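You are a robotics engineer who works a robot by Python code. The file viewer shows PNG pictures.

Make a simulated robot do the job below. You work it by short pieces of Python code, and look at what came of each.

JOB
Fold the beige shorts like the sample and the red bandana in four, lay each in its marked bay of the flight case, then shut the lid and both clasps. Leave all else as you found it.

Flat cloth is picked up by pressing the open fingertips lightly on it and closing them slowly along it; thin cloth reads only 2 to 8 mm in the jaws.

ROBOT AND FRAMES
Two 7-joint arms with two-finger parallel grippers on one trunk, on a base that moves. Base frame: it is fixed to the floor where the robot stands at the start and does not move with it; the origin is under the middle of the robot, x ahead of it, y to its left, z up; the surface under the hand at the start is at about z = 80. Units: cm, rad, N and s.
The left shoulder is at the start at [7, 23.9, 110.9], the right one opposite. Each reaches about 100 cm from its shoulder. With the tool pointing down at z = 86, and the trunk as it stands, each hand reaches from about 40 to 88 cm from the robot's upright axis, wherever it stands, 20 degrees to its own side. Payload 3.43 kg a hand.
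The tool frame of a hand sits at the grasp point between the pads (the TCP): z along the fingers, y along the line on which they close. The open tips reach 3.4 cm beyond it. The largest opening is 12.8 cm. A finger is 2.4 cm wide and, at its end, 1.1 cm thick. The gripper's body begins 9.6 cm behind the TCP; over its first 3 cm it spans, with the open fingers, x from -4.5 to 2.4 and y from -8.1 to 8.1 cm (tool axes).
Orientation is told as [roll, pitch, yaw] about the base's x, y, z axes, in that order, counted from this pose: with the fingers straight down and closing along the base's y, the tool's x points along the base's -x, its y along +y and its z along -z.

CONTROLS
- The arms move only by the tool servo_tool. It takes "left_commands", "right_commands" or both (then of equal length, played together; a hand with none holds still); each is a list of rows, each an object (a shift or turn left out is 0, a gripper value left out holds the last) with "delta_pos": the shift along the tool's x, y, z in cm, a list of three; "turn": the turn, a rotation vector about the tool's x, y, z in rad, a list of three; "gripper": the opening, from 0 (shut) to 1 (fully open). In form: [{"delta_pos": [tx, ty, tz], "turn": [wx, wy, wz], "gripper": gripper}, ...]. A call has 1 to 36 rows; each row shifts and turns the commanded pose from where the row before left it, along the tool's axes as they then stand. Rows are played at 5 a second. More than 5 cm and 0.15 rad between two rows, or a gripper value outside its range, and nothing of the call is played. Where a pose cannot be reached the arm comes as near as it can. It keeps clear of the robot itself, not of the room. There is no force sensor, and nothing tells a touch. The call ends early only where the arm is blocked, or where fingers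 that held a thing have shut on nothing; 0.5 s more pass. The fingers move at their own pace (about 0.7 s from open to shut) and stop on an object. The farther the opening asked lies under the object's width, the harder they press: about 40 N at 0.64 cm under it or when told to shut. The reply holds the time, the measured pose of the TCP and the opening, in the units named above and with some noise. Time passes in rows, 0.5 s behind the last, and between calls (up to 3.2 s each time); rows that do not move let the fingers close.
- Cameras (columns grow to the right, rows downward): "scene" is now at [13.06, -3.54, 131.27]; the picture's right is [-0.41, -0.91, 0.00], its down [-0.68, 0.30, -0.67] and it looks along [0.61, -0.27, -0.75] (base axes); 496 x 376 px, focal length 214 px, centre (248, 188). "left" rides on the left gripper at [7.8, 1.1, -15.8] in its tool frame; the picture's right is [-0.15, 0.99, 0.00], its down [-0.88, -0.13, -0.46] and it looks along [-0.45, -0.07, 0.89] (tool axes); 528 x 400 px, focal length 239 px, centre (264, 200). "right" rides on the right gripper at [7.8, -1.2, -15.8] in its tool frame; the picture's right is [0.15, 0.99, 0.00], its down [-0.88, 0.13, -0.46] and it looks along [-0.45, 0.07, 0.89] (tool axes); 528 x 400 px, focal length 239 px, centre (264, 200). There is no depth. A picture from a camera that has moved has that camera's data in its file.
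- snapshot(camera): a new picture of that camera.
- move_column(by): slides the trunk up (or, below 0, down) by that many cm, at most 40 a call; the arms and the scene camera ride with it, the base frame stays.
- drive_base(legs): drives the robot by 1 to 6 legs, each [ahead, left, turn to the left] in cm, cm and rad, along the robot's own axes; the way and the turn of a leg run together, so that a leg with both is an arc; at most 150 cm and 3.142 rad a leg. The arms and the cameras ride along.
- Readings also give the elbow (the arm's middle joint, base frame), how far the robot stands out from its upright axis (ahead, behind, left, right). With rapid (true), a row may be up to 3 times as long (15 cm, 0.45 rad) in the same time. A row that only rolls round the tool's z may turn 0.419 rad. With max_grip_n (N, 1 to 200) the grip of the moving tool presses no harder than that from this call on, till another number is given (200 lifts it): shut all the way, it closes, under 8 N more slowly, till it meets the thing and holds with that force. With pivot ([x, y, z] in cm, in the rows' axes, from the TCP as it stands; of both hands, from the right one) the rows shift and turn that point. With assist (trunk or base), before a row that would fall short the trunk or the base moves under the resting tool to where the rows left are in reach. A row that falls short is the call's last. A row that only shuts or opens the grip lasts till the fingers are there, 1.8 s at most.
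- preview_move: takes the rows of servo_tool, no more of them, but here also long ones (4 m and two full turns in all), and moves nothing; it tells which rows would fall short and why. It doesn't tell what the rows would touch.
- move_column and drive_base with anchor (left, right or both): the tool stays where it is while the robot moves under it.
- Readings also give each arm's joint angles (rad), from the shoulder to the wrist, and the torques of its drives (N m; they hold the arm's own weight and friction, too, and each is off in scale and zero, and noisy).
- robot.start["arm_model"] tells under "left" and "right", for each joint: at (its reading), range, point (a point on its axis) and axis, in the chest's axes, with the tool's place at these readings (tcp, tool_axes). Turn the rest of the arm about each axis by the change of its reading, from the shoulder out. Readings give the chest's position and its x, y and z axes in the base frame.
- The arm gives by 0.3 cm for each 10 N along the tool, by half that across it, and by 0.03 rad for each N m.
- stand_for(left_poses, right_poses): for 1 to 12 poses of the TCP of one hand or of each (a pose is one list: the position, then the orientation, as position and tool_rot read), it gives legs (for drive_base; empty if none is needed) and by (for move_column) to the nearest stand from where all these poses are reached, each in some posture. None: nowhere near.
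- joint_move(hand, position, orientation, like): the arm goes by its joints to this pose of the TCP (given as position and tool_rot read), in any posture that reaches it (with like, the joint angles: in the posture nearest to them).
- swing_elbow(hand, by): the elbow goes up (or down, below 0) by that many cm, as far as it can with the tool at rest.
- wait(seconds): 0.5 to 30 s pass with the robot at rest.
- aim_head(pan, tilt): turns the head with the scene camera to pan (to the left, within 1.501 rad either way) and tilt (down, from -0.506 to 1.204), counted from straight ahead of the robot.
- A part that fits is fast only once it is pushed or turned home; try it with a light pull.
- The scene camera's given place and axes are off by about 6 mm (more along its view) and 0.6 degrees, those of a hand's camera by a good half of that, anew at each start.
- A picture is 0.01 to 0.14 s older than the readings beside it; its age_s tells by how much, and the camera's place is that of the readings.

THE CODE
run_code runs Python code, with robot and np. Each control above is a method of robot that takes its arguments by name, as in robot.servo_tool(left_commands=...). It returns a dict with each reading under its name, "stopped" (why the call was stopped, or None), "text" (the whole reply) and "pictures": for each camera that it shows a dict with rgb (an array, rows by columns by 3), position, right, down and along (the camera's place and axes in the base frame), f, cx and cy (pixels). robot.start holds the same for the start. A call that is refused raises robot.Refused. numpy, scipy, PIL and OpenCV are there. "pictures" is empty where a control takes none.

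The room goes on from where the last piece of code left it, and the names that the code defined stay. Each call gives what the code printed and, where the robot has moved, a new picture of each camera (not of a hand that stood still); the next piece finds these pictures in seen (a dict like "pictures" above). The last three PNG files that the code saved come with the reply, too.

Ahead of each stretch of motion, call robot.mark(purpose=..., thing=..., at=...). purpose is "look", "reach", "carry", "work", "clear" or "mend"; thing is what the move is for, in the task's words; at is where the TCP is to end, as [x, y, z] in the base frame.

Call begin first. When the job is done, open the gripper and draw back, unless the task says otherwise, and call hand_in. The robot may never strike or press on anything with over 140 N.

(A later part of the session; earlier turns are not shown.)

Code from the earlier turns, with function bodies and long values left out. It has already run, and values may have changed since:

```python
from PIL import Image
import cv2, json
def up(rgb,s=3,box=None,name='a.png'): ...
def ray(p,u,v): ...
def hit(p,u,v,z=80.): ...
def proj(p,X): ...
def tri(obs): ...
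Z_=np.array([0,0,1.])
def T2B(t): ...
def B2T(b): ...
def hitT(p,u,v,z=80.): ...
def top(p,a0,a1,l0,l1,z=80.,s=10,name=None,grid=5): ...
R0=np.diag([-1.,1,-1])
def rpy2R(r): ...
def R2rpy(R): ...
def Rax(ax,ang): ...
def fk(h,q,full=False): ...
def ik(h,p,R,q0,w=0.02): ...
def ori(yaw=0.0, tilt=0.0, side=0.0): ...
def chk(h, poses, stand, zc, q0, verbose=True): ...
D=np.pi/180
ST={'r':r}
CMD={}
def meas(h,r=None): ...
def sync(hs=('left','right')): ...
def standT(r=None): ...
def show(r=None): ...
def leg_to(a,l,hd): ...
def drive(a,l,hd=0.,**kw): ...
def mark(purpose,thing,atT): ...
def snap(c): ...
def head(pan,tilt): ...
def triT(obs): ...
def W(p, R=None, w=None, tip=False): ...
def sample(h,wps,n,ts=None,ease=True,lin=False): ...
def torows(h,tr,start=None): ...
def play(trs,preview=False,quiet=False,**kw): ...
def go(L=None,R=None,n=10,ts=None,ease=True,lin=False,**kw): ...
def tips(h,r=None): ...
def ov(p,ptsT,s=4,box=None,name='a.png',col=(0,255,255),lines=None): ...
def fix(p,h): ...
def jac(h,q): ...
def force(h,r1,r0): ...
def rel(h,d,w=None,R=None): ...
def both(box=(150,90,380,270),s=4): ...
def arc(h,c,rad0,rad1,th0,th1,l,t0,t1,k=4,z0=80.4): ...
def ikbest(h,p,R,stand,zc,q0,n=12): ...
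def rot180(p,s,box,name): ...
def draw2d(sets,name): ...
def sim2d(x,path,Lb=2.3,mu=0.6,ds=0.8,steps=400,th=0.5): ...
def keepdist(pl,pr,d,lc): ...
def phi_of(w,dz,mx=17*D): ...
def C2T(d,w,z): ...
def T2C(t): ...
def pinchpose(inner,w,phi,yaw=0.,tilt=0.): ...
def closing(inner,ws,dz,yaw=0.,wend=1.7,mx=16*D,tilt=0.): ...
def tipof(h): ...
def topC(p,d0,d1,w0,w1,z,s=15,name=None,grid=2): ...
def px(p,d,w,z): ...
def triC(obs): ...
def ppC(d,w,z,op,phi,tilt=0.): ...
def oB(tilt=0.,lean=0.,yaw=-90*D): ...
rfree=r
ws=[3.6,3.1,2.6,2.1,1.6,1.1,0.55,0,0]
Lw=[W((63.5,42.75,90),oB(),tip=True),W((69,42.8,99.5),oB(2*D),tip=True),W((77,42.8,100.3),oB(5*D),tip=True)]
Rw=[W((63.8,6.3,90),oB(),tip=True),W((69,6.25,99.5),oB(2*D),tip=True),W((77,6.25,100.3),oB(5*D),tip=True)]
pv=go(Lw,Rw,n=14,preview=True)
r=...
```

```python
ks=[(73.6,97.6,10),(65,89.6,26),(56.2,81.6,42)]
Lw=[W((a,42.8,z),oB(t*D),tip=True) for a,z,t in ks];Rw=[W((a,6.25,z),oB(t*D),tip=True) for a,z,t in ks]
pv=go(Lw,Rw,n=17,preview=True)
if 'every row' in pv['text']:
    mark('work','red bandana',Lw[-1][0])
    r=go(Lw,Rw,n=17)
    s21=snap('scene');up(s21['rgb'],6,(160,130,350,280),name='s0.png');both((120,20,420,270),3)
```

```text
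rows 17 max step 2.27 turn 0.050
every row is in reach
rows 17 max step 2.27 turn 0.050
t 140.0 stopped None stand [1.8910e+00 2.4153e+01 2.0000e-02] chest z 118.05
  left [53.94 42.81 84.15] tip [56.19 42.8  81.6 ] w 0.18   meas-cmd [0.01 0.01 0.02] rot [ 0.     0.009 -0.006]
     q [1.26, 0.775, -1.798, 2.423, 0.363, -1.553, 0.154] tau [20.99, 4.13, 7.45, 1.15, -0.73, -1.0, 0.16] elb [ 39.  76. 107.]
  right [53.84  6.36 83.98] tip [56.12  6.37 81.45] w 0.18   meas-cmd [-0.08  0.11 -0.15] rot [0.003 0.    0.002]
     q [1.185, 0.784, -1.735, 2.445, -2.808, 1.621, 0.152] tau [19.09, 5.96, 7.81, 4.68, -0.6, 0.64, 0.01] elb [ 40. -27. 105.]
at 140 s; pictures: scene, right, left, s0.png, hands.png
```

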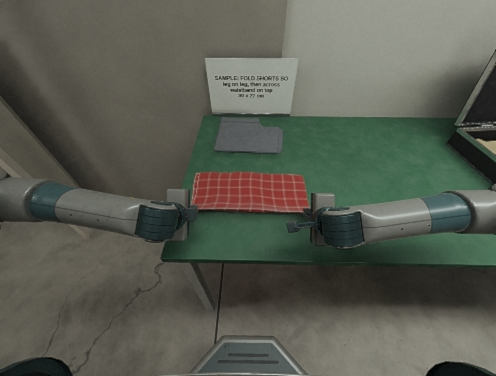

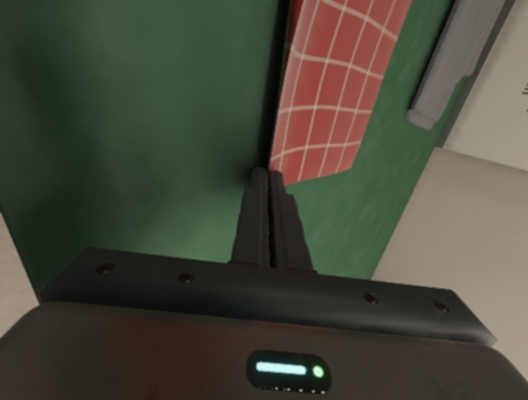

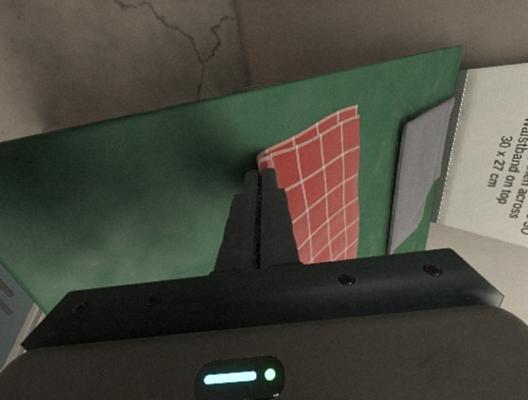

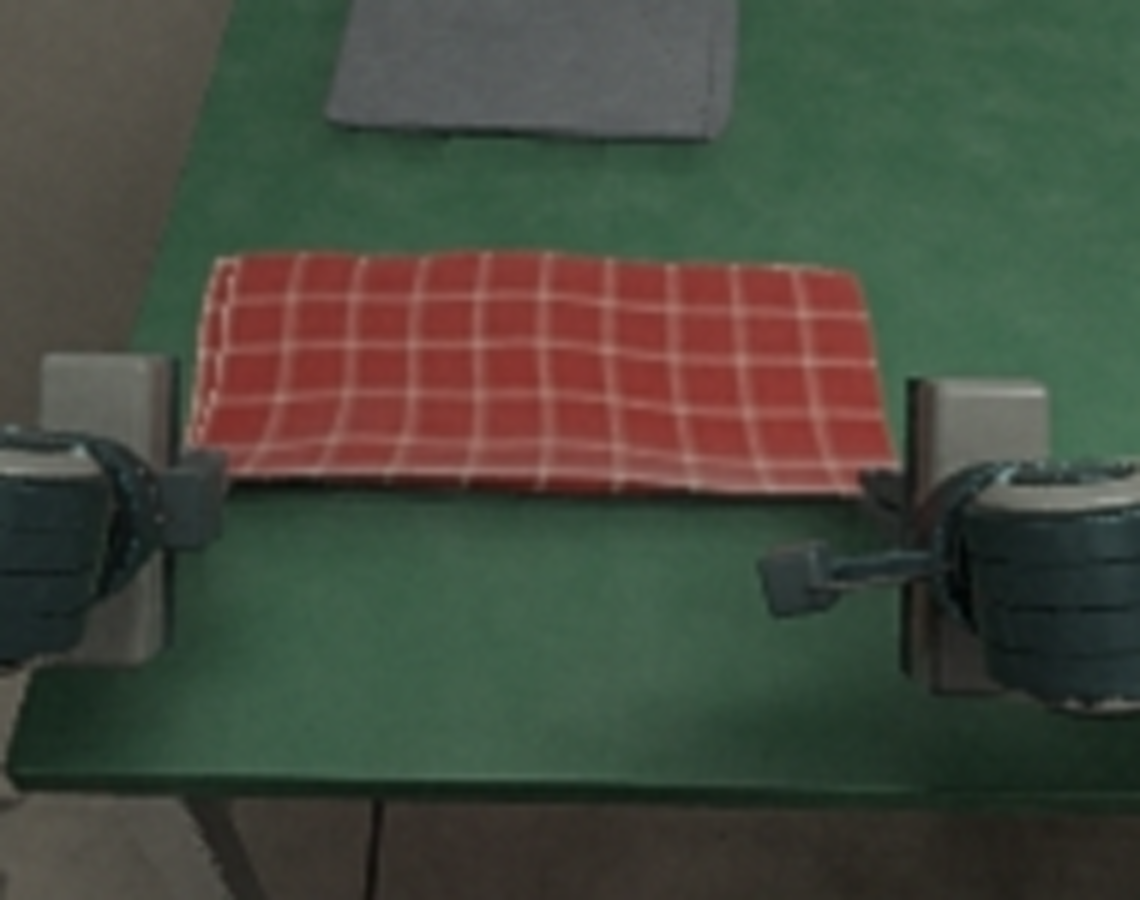

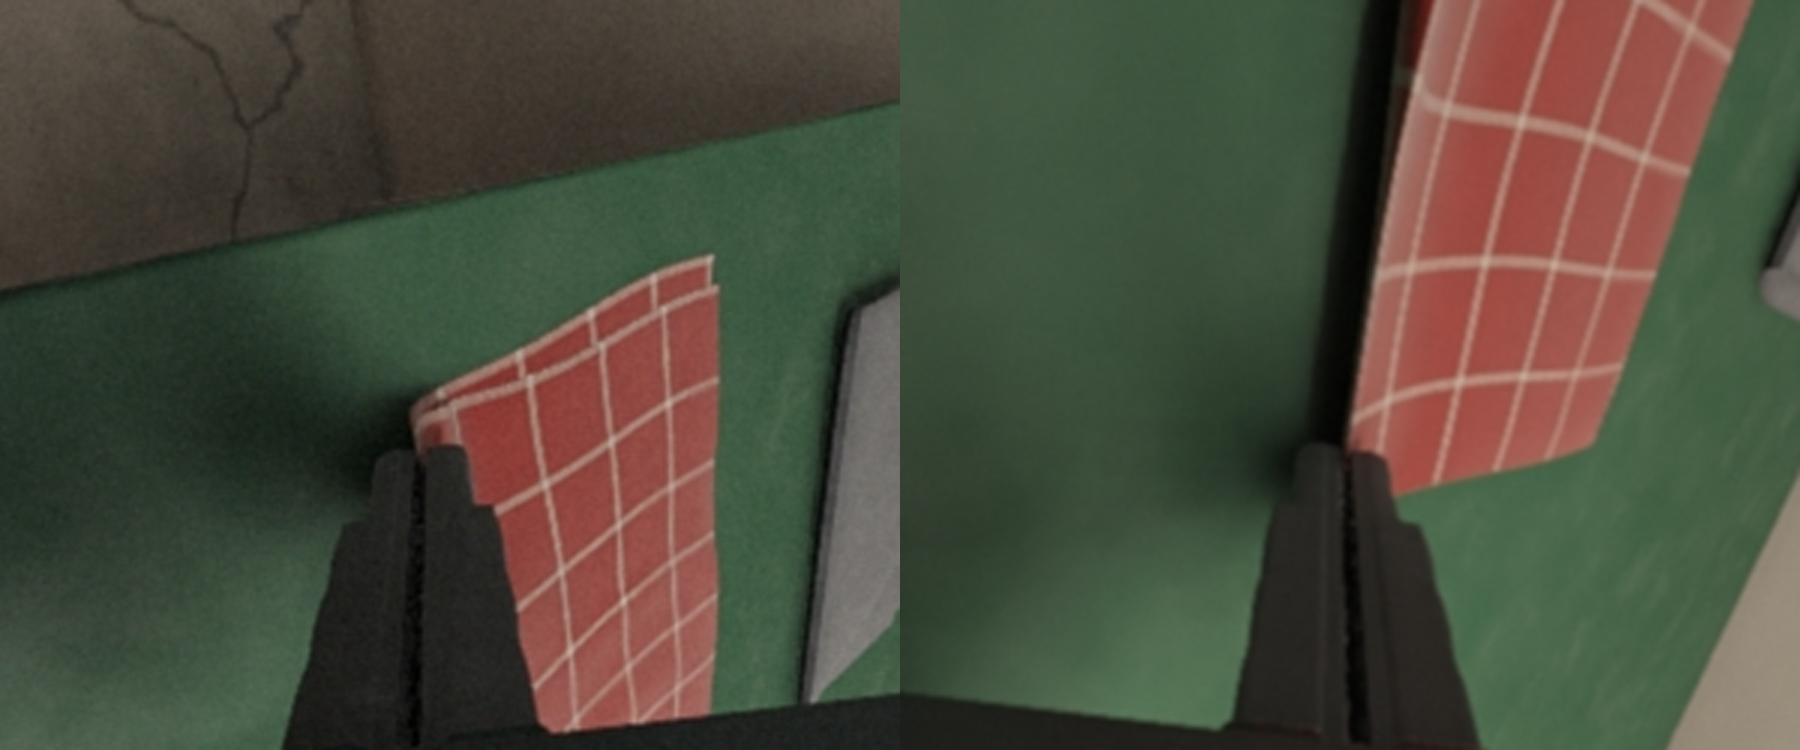

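```python
def oY(tilt=0.,side=0.,yaw=0.): return Rax([1,0,0],side)@Rax([0,1,0],-tilt)@Rax([0,0,1],yaw)@R0
Lw=[W((56.4,42.8,82.1),oB(41*D),2.0,tip=True),W((53.2,42.8,85.2),oB(32*D),2.4,tip=True),W((54,36,91),oY(20*D,0,-55*D),4,tip=True),W((56.2,24.5,87),oY(13*D),4.6,tip=True)]
Rw=[W((56.4,6.25,82.1),oB(41*D),2.0,tip=True),W((53.2,6.25,85.2),oB(32*D),2.4,tip=True),W((66,10,92),oY(10*D,0,-55*D),4,tip=True),W((72.3,24.5,87),oY(-4*D),4.6,tip=True)]
trs={}
for h,w in(('left',Lw),('right',Rw)): trs[h]=sample(h,w,22,ts=[2,5,12,22],ease=False)
pv=play(trs,preview=True)
if 'every row' in pv['text']:
    mark('clear','red bandana',Lw[1][0]);r=play({h:t[:5] for h,t in trs.items()},quiet=True)
    s22=snap('scene')
    top(s22,50,80,0,50,z=80.3,s=24,name='t0.png',grid=2);both((120,20,420,270),3)
```

```text
rows 22 max step 3.06 turn 0.103
every row is in reach
at 142 s; pictures: scene, right, left, t0.png, hands.png
```

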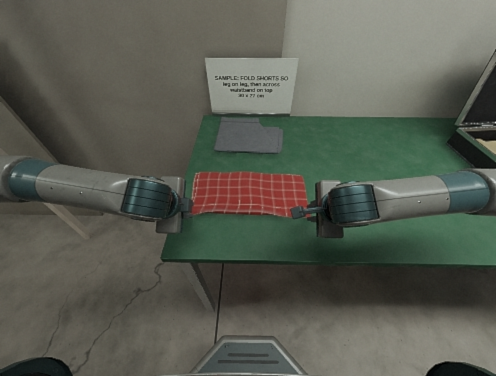

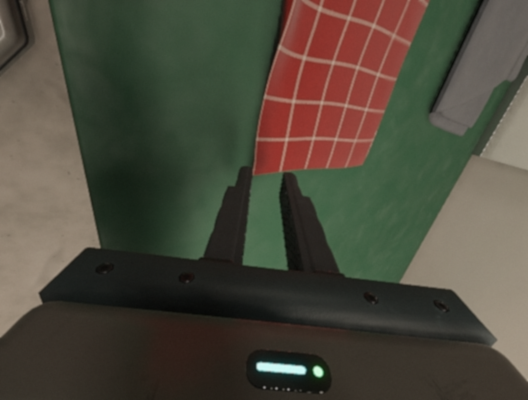

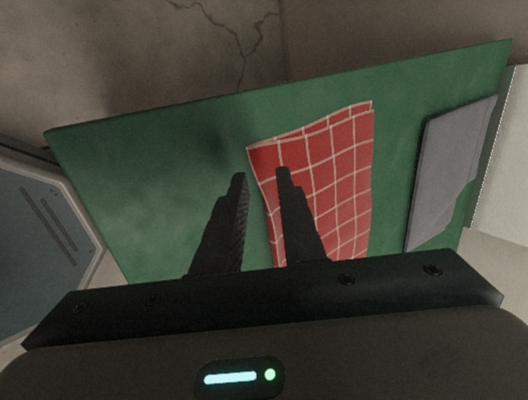

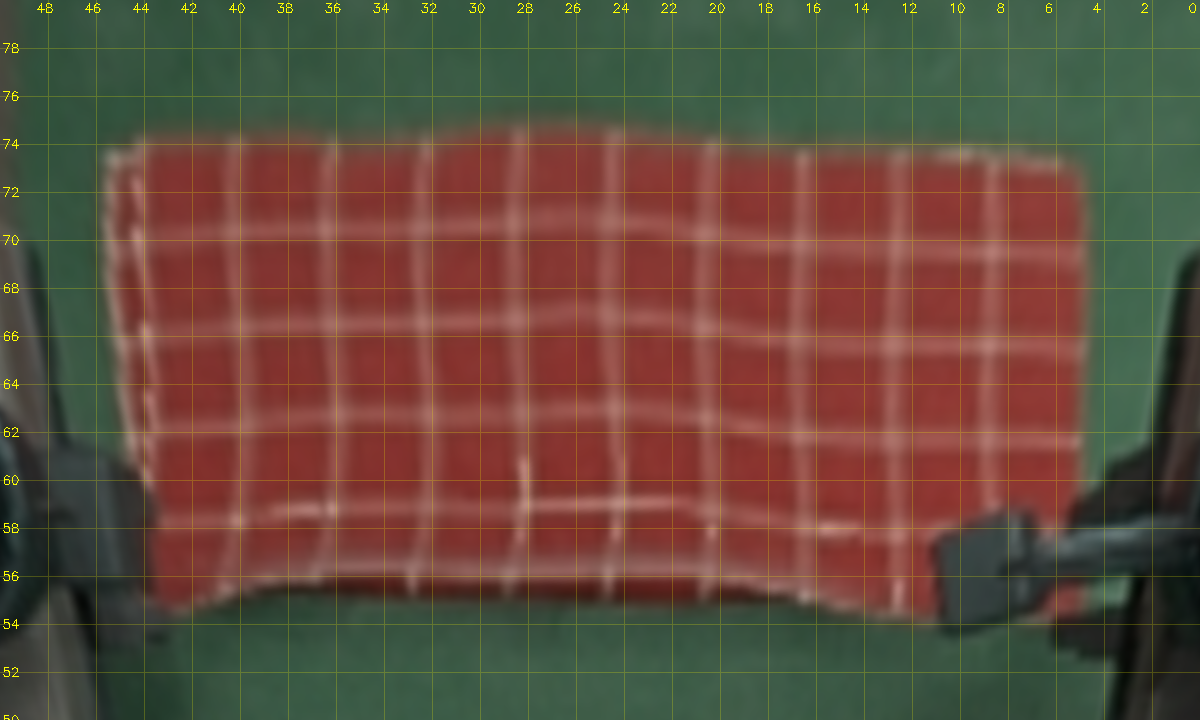

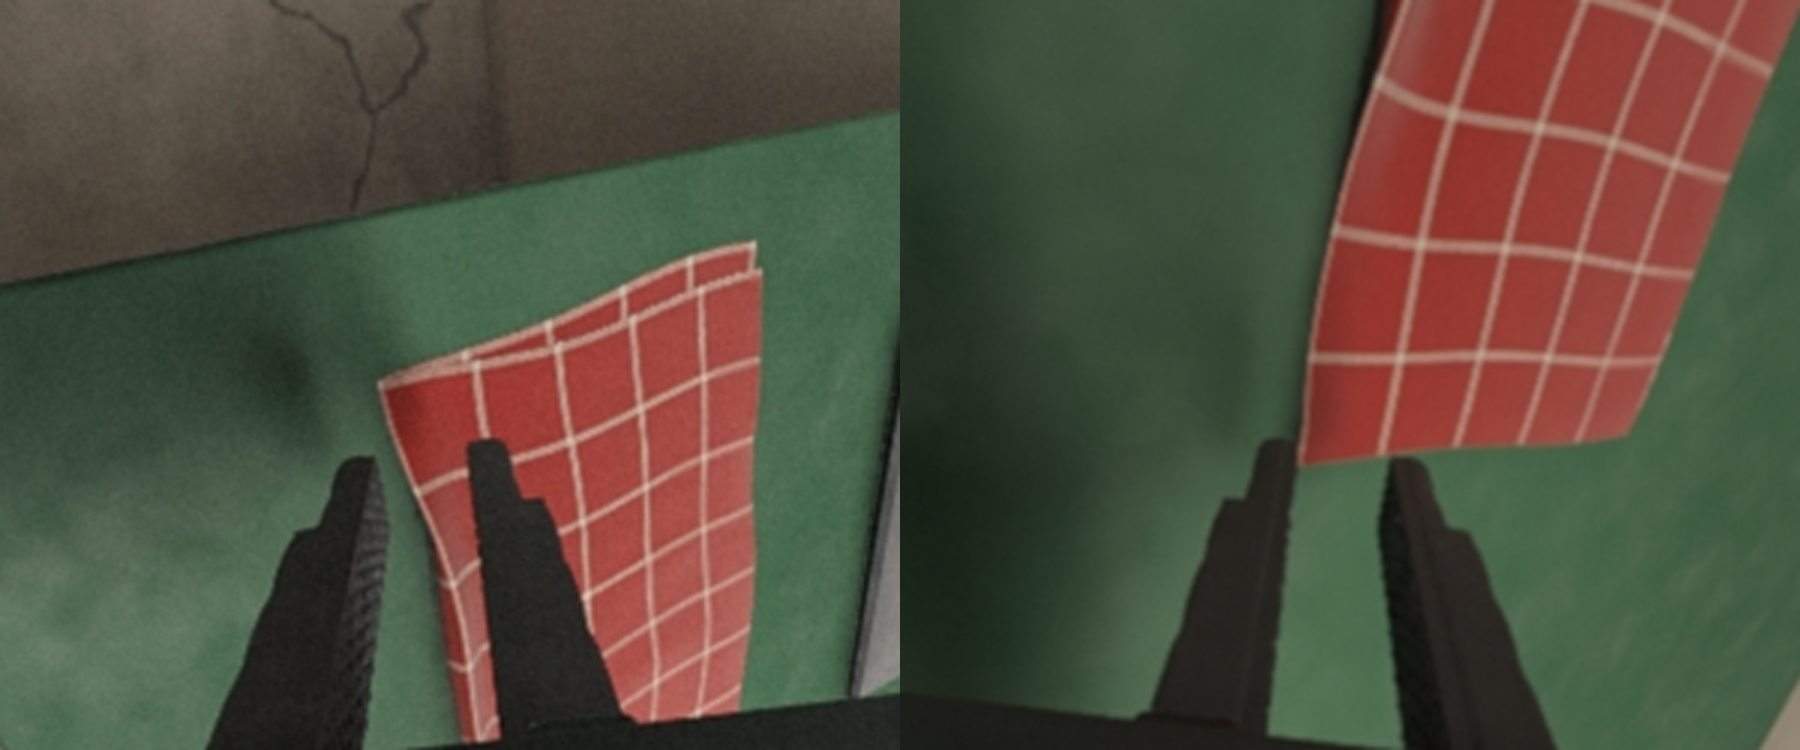

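```python
Lw=[W((54,36,91),oY(20*D,0,-55*D),4,tip=True),W((57.5,24.4,85),oY(13*D),4.6,tip=True)]
Rw=[W((67,10,92),oY(10*D,0,-55*D),4,tip=True),W((72.7,24.6,85),oY(-4*D),4.6,tip=True)]
pv=go(Lw,Rw,n=17,ts=[7,17],preview=True)
if 'every row' in pv['text']:
    mark('reach','red bandana',Lw[-1][0])
    r=go(Lw,Rw,n=17,ts=[7,17])
    R23=fix(snap('right'),'right');L23=fix(snap('left'),'left')
    top(L23,50,78,2,48,z=80.3,s=28,name='t0.png',grid=2);top(R23,60,80,2,48,z=80.3,s=28,name='t1.png',grid=2)
```

```text
rows 17 max step 3.50 turn 0.132
every row is in reach
rows 17 max step 3.50 turn 0.132
t 145.8 stopped None stand [1.8910e+00 2.4153e+01 2.0000e-02] chest z 118.0
  left [56.65 24.43 88.22] tip [57.41 24.44 84.91] w 4.53   meas-cmd [-0.08  0.03 -0.09] rot [ 0.003  0.002 -0.   ]
     q [1.307, 0.288, -1.44, 1.944, 1.121, -1.719, 1.569] tau [27.3, 0.13, 9.13, 0.6, -0.14, -0.03, 0.18] elb [ 49.  58. 108.]
  right [72.98 24.65 88.23] tip [72.73 24.65 84.84] w 4.47   meas-cmd [ 0.04  0.05 -0.16] rot [-0.     0.003  0.004]
     q [1.489, 0.119, -1.587, 1.051, -1.573, 1.546, -2.192] tau [31.83, 0.06, 9.25, 2.37, 0.12, -0.16, 0.04] elb [ 52.  -1. 114.]
at 146 s; pictures: scene, right, left, t0.png, t1.png
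```

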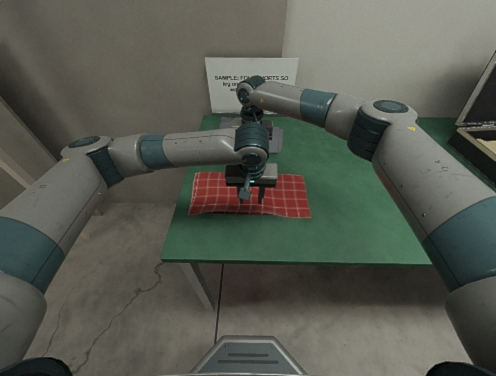

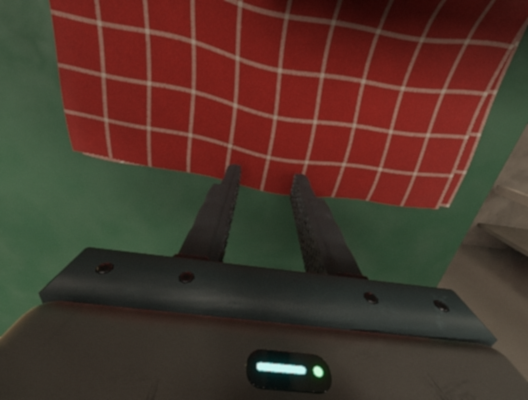

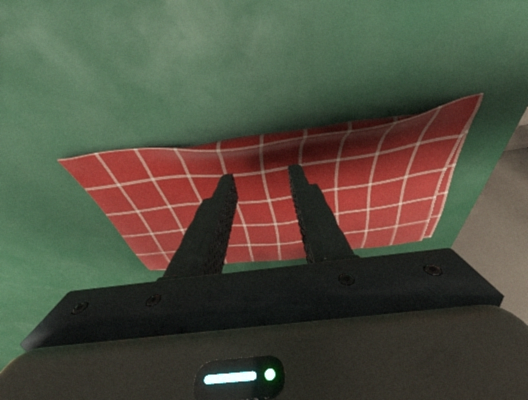

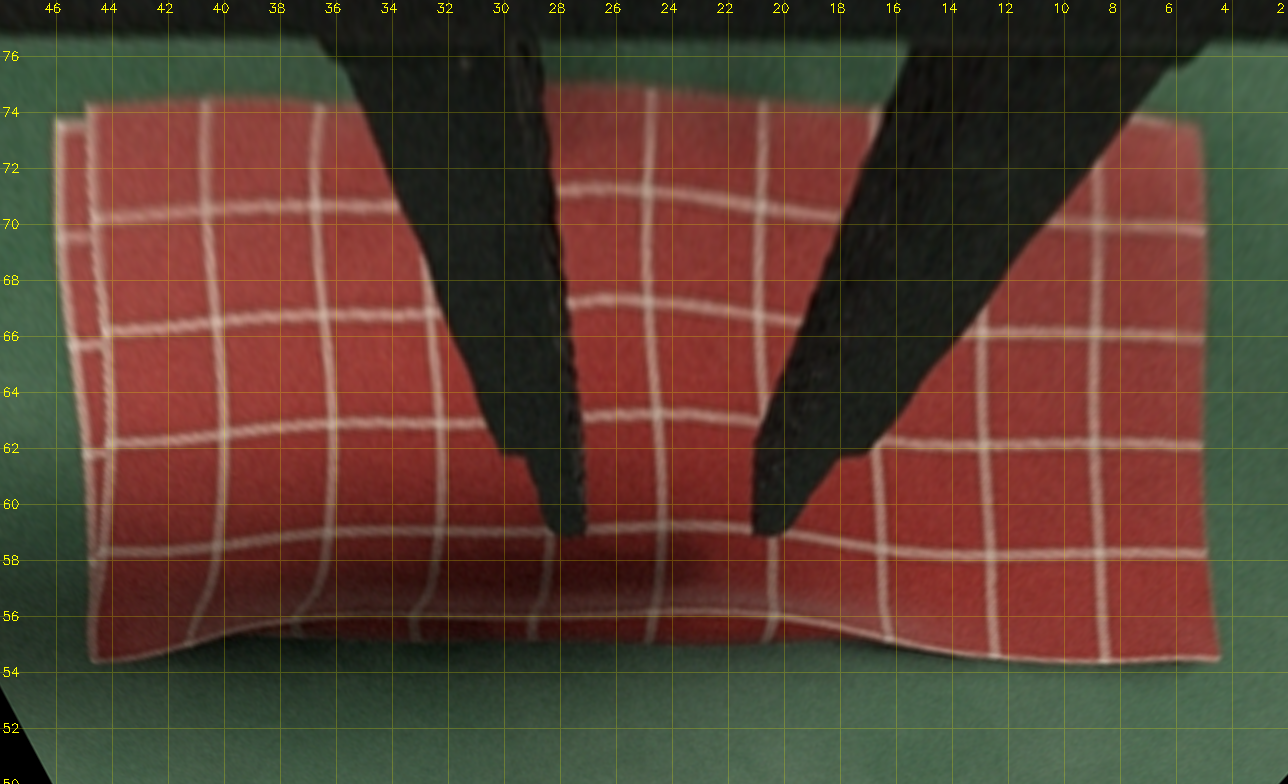

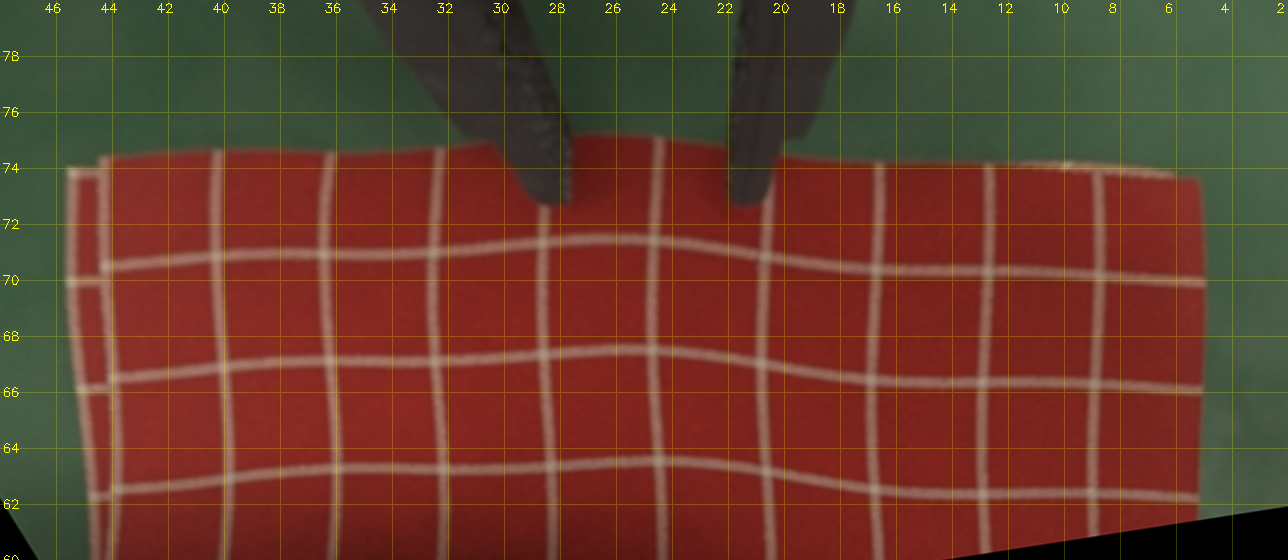

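```python
rfree=r
Lw=[W((57.4,24.35,79.95+0.27),oY(13*D),5.0,tip=True)];Rw=[W((72.2,24.85,80.0+0.08),oY(-4*D),5.0,tip=True)]
mark('reach','red bandana',Lw[-1][0])
r=go(Lw,Rw,n=6);print(force('left',r,rfree),force('right',r,rfree))
fl,fr=force('left',r,rfree)[2],force('right',r,rfree)[2]
if min(fl,fr)>3:
    ws=[4.5,4.0,3.5,3.0,2.5,2.0,1.5,1.0,0.5,0,0]
    mark('work','red bandana',CMD['left'][0])
    r=play({h:[(CMD[h][0],CMD[h][1],w/12.8) for w in ws] for h in('left','right')})
both((130,60,400,270))
```

```text
rows 6 max step 1.06 turn 0.000
t 148.0 stopped None stand [1.8910e+00 2.4153e+01 2.0000e-02] chest z 118.01
  left [56.58 24.42 83.74] tip [57.35 24.41 80.43] w 4.83   meas-cmd [-0.05  0.07  0.21] rot [-0.002 -0.002 -0.   ]
     q [1.239, 0.293, -1.482, 1.916, 1.035, -1.663, 1.552] tau [23.43, -0.39, 6.21, 0.75, 0.53, 0.04, -0.02] elb [ 48.  58. 105.]
  right [72.48 24.96 83.66] tip [72.24 24.95 80.27] w 4.98   meas-cmd [0.04 0.11 0.19] rot [-0.003  0.     0.002]
     q [1.429, 0.105, -1.614, 1.03, -1.609, 1.491, -2.196] tau [25.88, -0.82, 7.1, 1.72, 0.13, -0.41, -0.1] elb [ 52.  -0. 112.]
[2.2 0.9 6.8] [-1.2 -1.9  9.9]
rows 11 max step 0.00 turn 0.000
t 155.8 stopped None stand [1.8910e+00 2.4153e+01 2.0000e-02] chest z 118.01
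  left [56.6  24.41 83.73] tip [57.37 24.39 80.42] w 0.48   meas-cmd [-0.04  0.06  0.2 ] rot [-0.005 -0.003 -0.002]
     q [1.237, 0.295, -1.482, 1.92, 1.031, -1.662, 1.552] tau [23.94, 0.56, 6.24, 0.09, 0.53, -0.34, 0.13] elb [ 48.  58. 105.]
  right [72.44 24.95 83.65] tip [72.24 24.94 80.26] w 0.21   meas-cmd [0.01 0.1  0.18] rot [-0.002 -0.009  0.004]
     q [1.429, 0.112, -1.614, 1.045, -1.616, 1.484, -2.185] tau [26.19, 0.31, 6.4, 2.04, 0.27, 0.12, -0.03] elb [ 52.  -1. 112.]
at 156 s; pictures: scene, right, left
```

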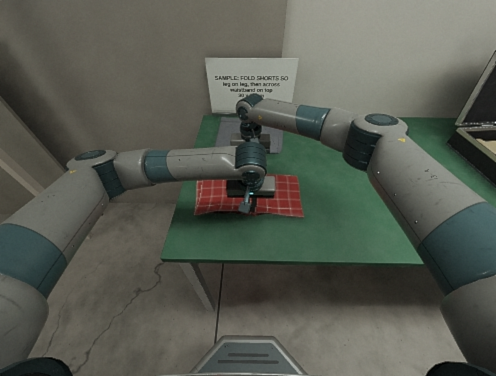

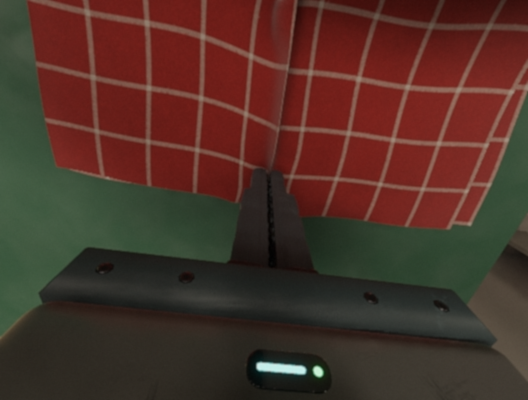

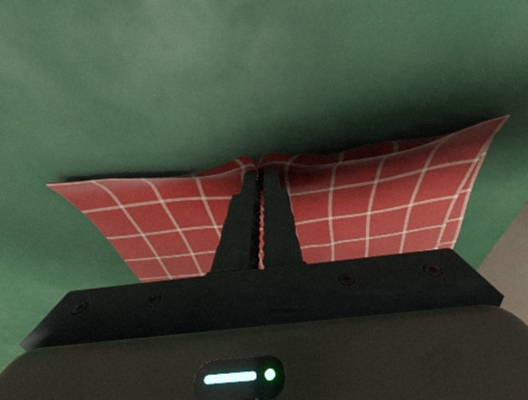

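```python
Lw=[rel('left',(-0.15,0.2,9))];Rw=[rel('right',(0.15,-0.2,9))]
mark('work','red bandana',Lw[-1][0])
r=go(Lw,Rw,n=7)
s24=snap('scene');up(s24['rgb'],8,(190,130,320,240),name='s0.png')
rot180(snap('right'),3,(80,0,480,280),'s1.png');rot180(snap('left'),3,(80,40,480,300),'s2.png')
```

```text
rows 7 max step 1.65 turn 0.000
t 157.9 stopped None stand [1.8910e+00 2.4153e+01 2.0000e-02] chest z 118.11
  left [56.44 24.61 92.42] tip [57.2  24.62 89.11] w 0.18   meas-cmd [-0.05  0.06 -0.11] rot [ 0.005 -0.    -0.002]
     q [1.386, 0.29, -1.422, 1.969, 1.208, -1.742, 1.593] tau [28.13, -0.37, 8.39, -0.56, 0.12, -0.04, 0.17] elb [ 49.  58. 111.]
  right [72.58 24.72 92.28] tip [72.35 24.7  88.89] w 0.21   meas-cmd [-0.01  0.07 -0.19] rot [-0.004 -0.002  0.002]
     q [1.539, 0.131, -1.567, 1.093, -1.548, 1.593, -2.161] tau [32.72, 0.19, 9.39, 1.17, 0.08, -0.01, -0.07] elb [ 52.  -1. 117.]
at 158 s; pictures: scene, right, left, s0.png, s1.png, s2.png
```

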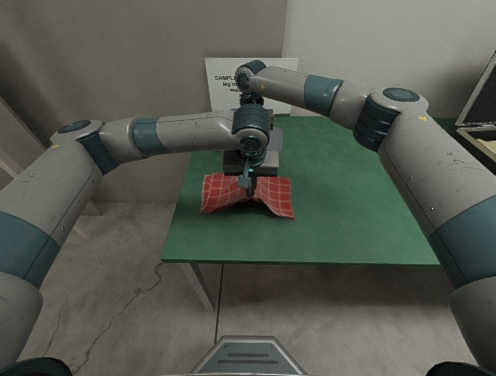

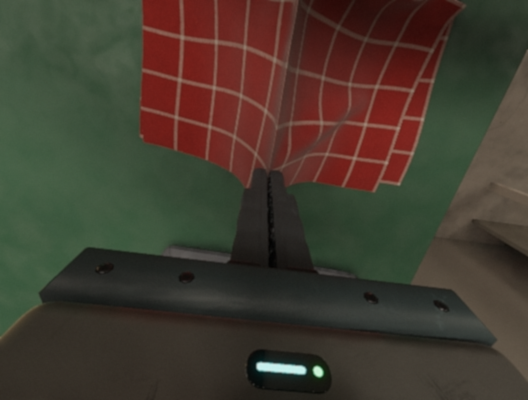

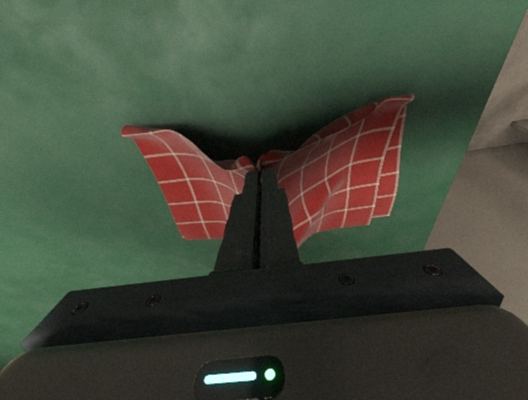

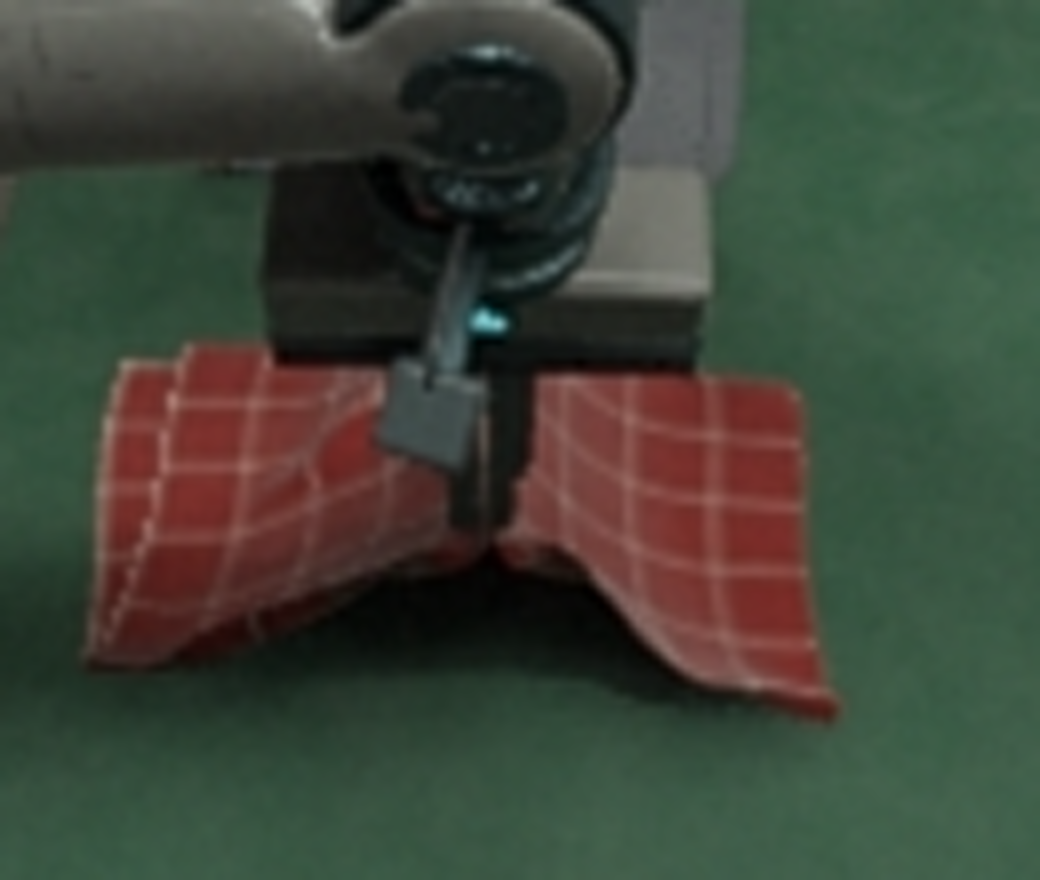

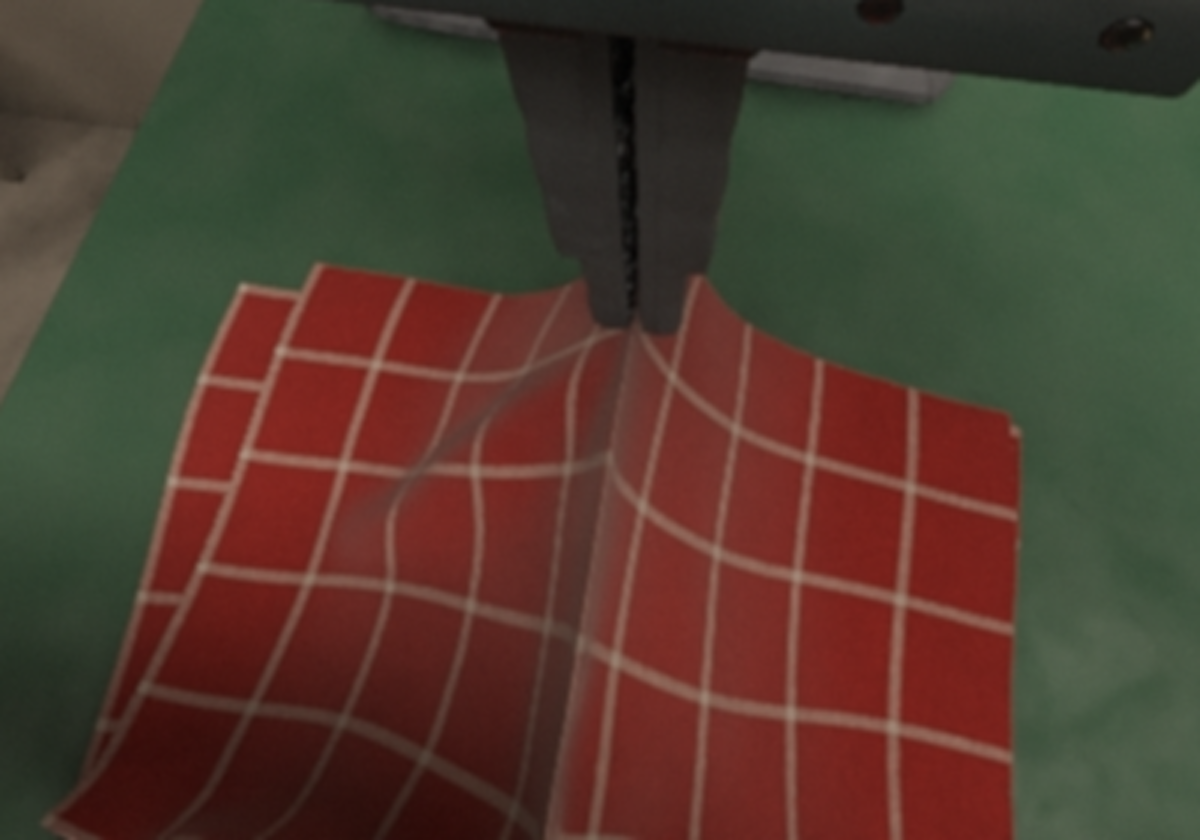

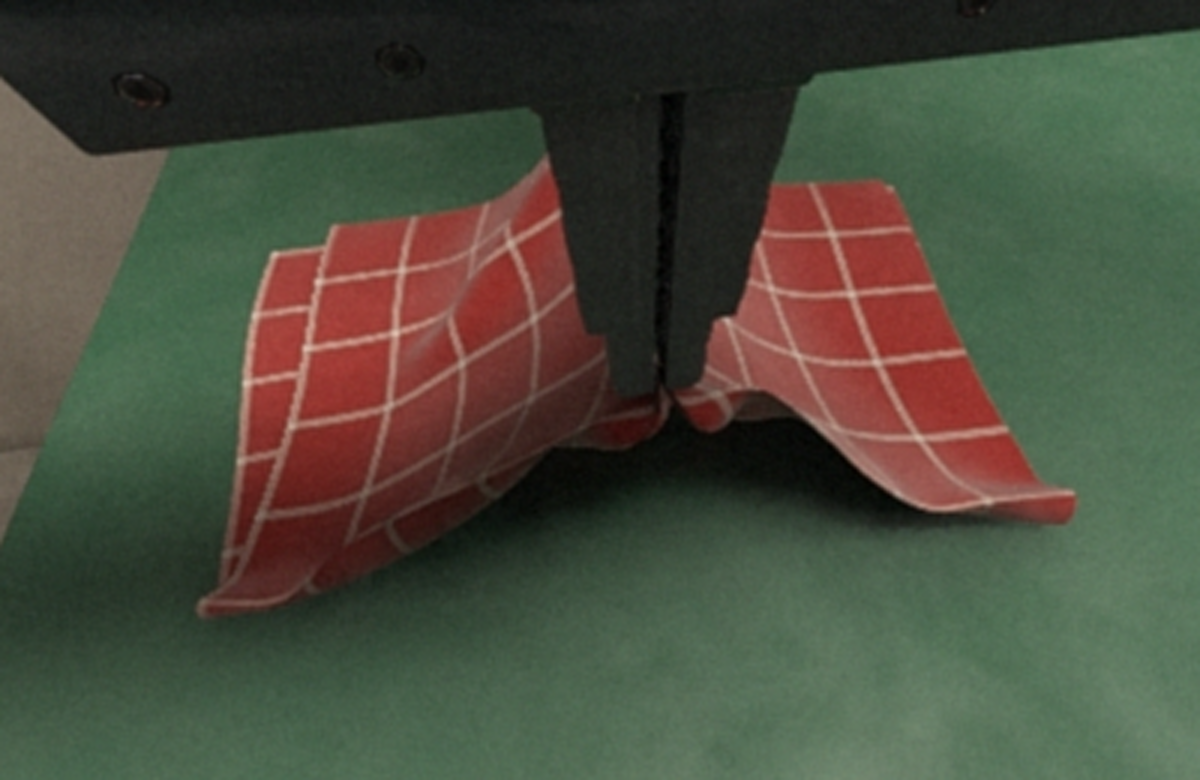

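```python
mark('work','red bandana',CMD['left'][0]+Z_*22)
ST['r']=r=robot.move_column(by=22);sync();show()
s24=snap('scene');up(s24['rgb'],8,(190,130,320,260),name='s0.png')
rot180(snap('right'),4,(140,0,400,280),'s1.png');rot180(snap('left'),4,(140,20,400,280),'s2.png')
```

```text
t 161.2 stopped None stand [1.8910e+00 2.4153e+01 2.0000e-02] chest z 139.96
  left [ 56.46  24.63 114.38] tip [ 57.23  24.65 111.07] w 0.18   meas-cmd [0. 0. 0.] rot [0. 0. 0.]
     q [1.395, 0.29, -1.431, 1.972, 1.215, -1.735, 1.6] tau [28.23, -0.59, 9.37, -0.08, 0.16, -0.02, 0.21] elb [ 49.  58. 133.]
  right [ 72.64  24.71 114.18] tip [ 72.4   24.69 110.79] w 0.21   meas-cmd [0. 0. 0.] rot [0. 0. 0.]
     q [1.545, 0.133, -1.578, 1.096, -1.538, 1.588, -2.159] tau [32.95, 0.17, 9.43, 1.82, 0.1, -0.25, -0.02] elb [ 52.  -1. 139.]
at 162 s; pictures: scene, right, left, s0.png, s1.png, s2.png
```

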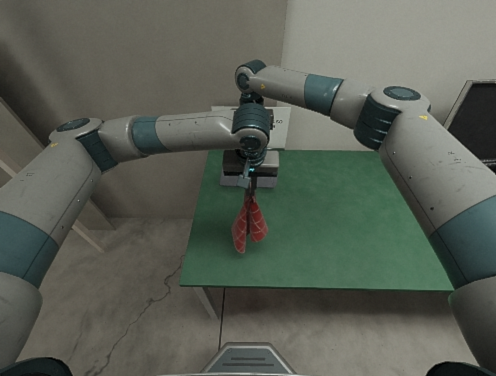

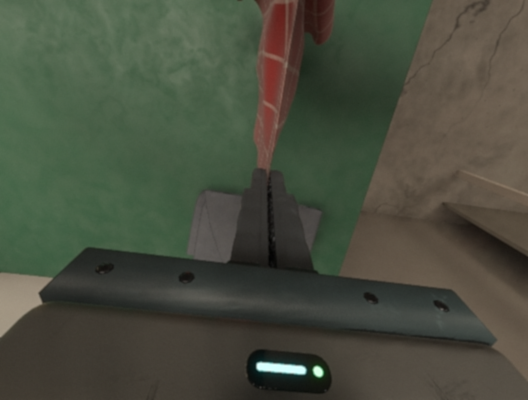

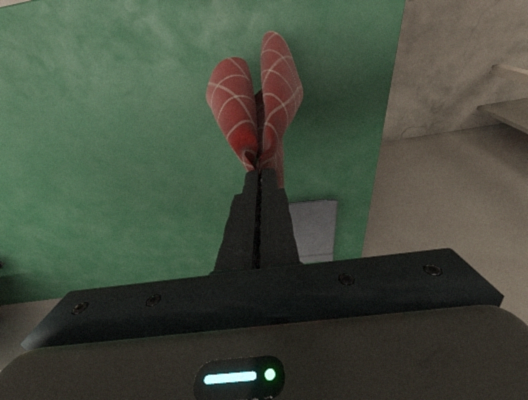

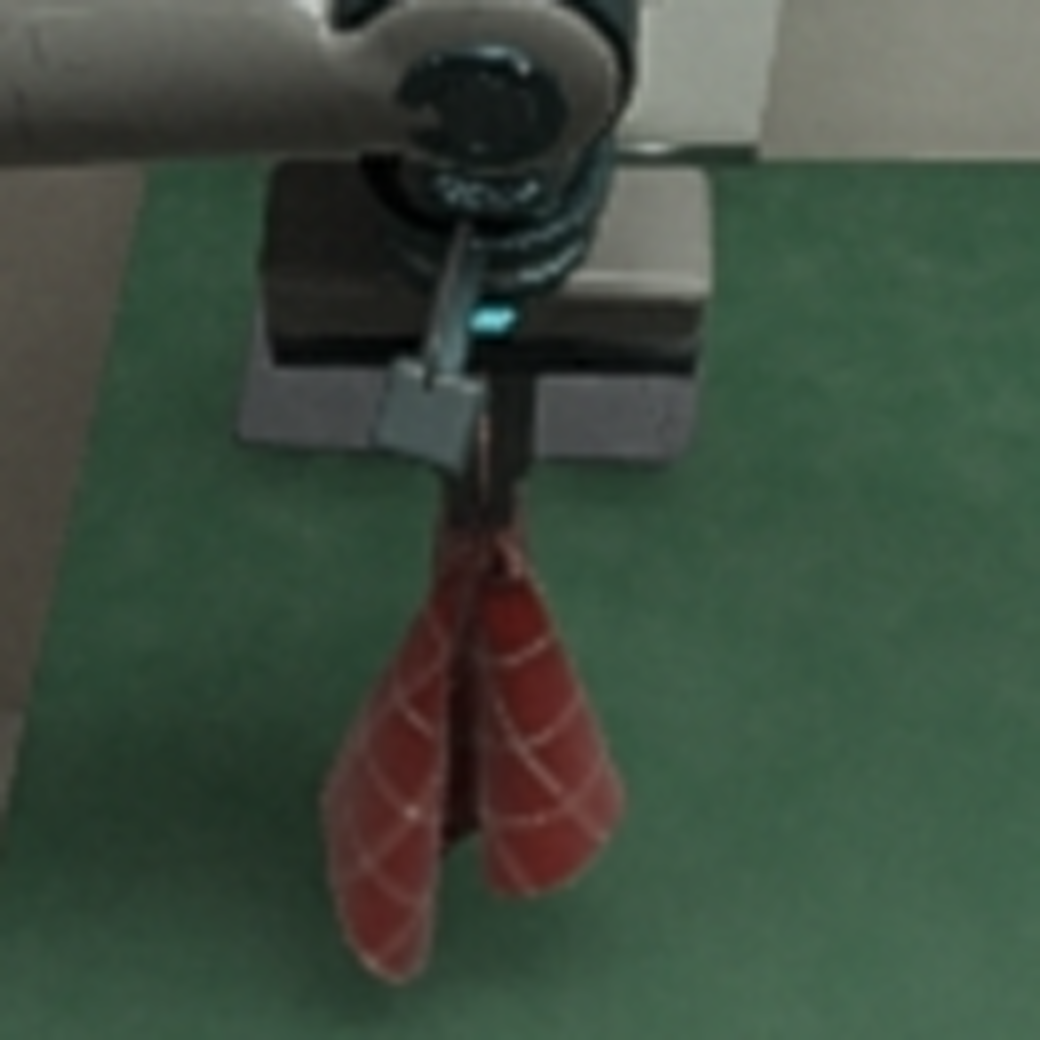

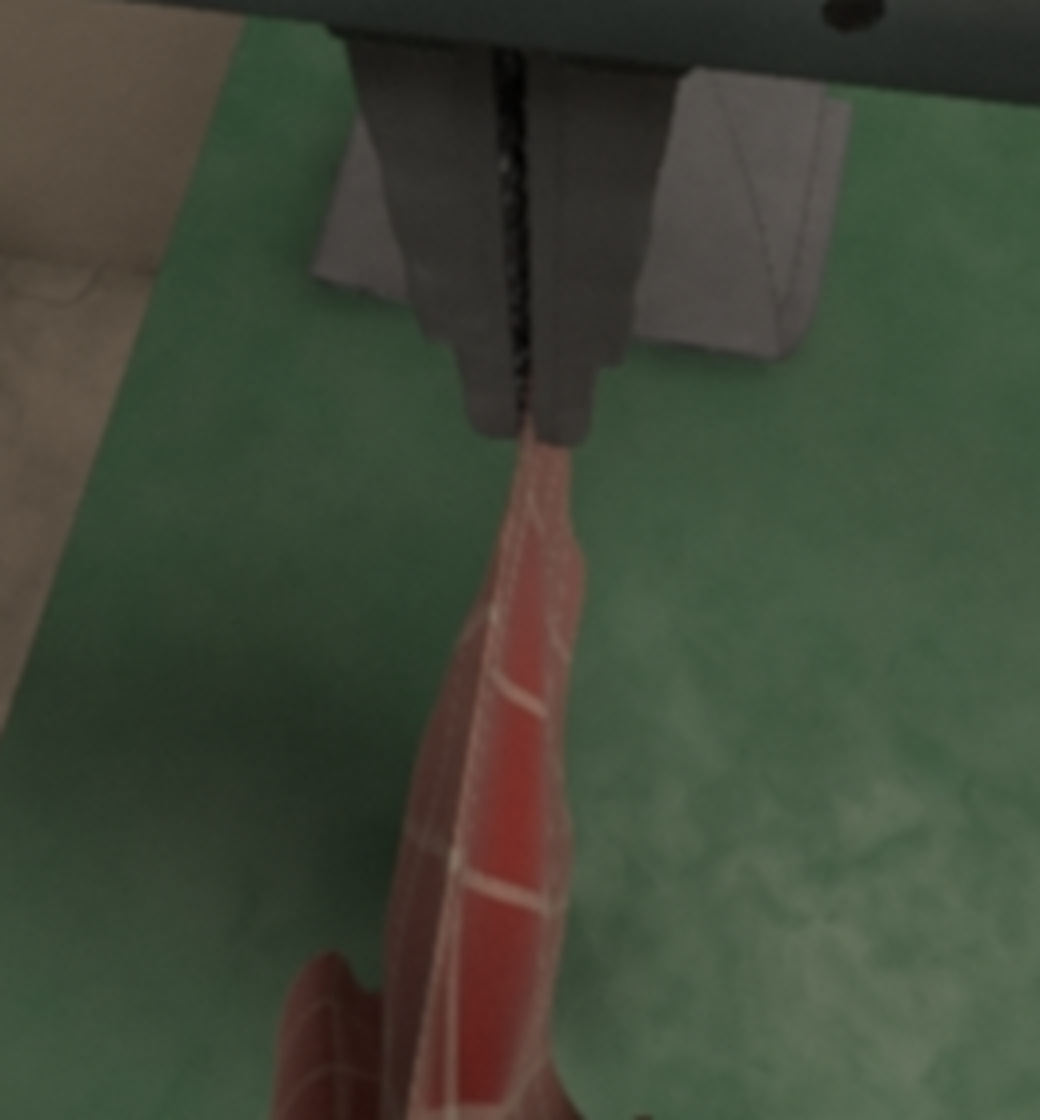

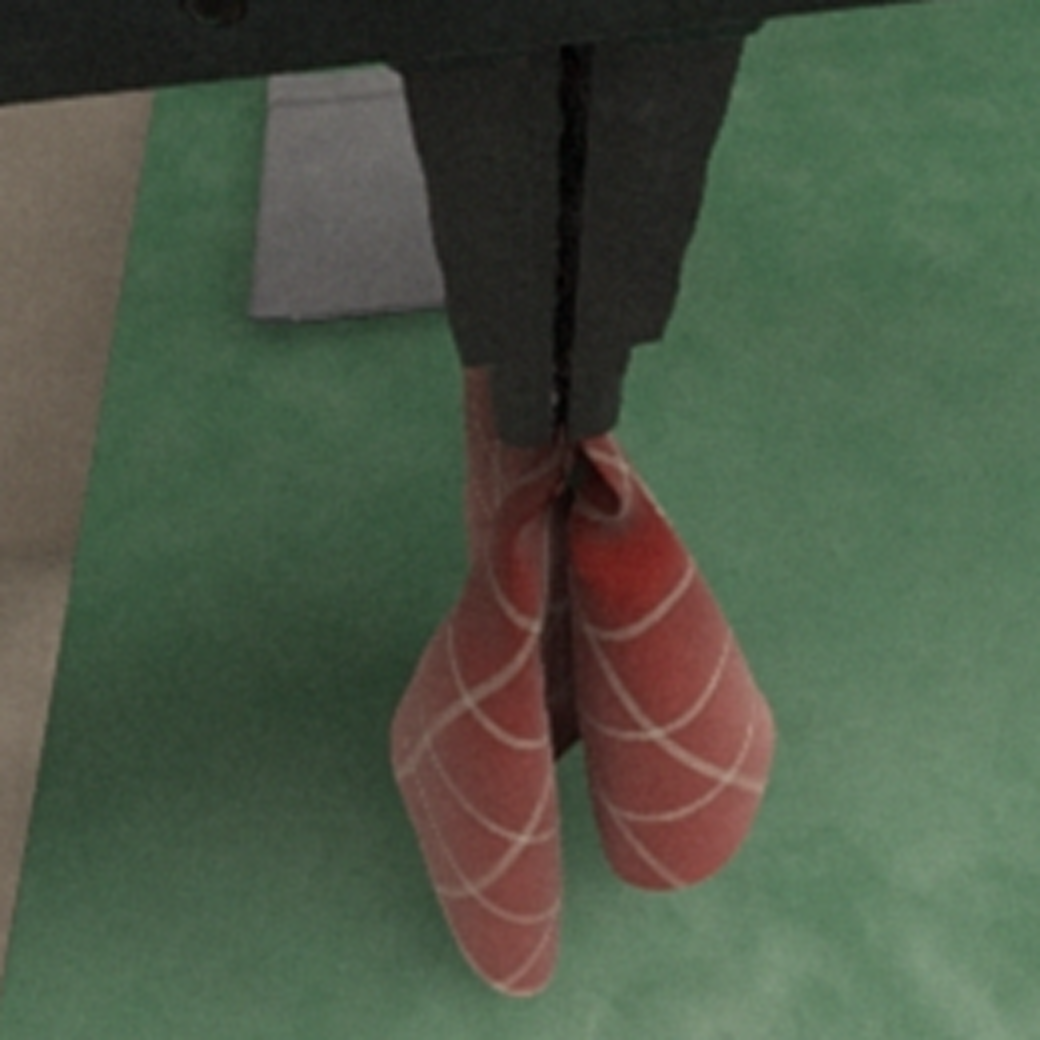

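```python
L24=snap('left');R24=snap('right')
print('left cone',triT([(L24,270,31),(s24,240,252.5)]))
print('right cone',triT([(L24,235,57.5),(s24,255.6,242)]))
print('strip',triT([(L24,258,90),(s24,247.5,235)]))
print('left cone side',triT([(L24,400-395/4,280-760/4),(s24,190+322/8,130+810/8)]))
print('right cone side',triT([(L24,400-772/4,280-765/4),(s24,190+626/8,130+800/8)]))
def enh(p,s,box,name,rot=True,gain=2.0):
    x0,y0,x1,y1=box;im=p['rgb'][y0:y1,x0:x1].astype(float)
    im=255*np.clip(im/255*gain,0,1)**0.8
    im=cv2.resize(im.astype(np.uint8),None,fx=s,fy=s,interpolation=cv2.INTER_CUBIC)
    Image.fromarray(np.ascontiguousarray(im[::-1,::-1] if rot else im)).save(name)
def avg(c,n=6):
    ps=[snap(c) for _ in range(n)];q=dict(ps[-1]);q['rgb']=np.mean([p['rgb'].astype(float) for p in ps],0).astype(np.uint8);return q
enh(avg('left',4),7,(190,20,320,190),'s2.png');enh(avg('right',4),6,(220,0,360,190),'s1.png');enh(avg('scene',4),14,(220,180,280,262),'s0.png',rot=False)
```

```text
left cone (array([48.8, 27.7, 87.2]), [[np.float64(0.3), np.float64(-0.1)], [np.float64(0.1), np.float64(0.0)]])
right cone (array([50.5, 22.4, 92. ]), [[np.float64(-0.8), np.float64(0.3)], [np.float64(-0.3), np.float64(0.1)]])
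strip (array([56.5, 24.9, 86. ]), [[np.float64(1.5), np.float64(-0.5)], [np.float64(0.7), np.float64(-0.1)]])
left cone side (array([57.4, 31.8, 86.9]), [[np.float64(0.6), np.float64(0.0)], [np.float64(0.3), np.float64(0.1)]])
right cone side (array([52.8, 18.4, 96.1]), [[np.float64(-2.0), np.float64(1.4)], [np.float64(-0.8), np.float64(0.4)]])
at 162 s; pictures: s2.png, s1.png, s0.png
```

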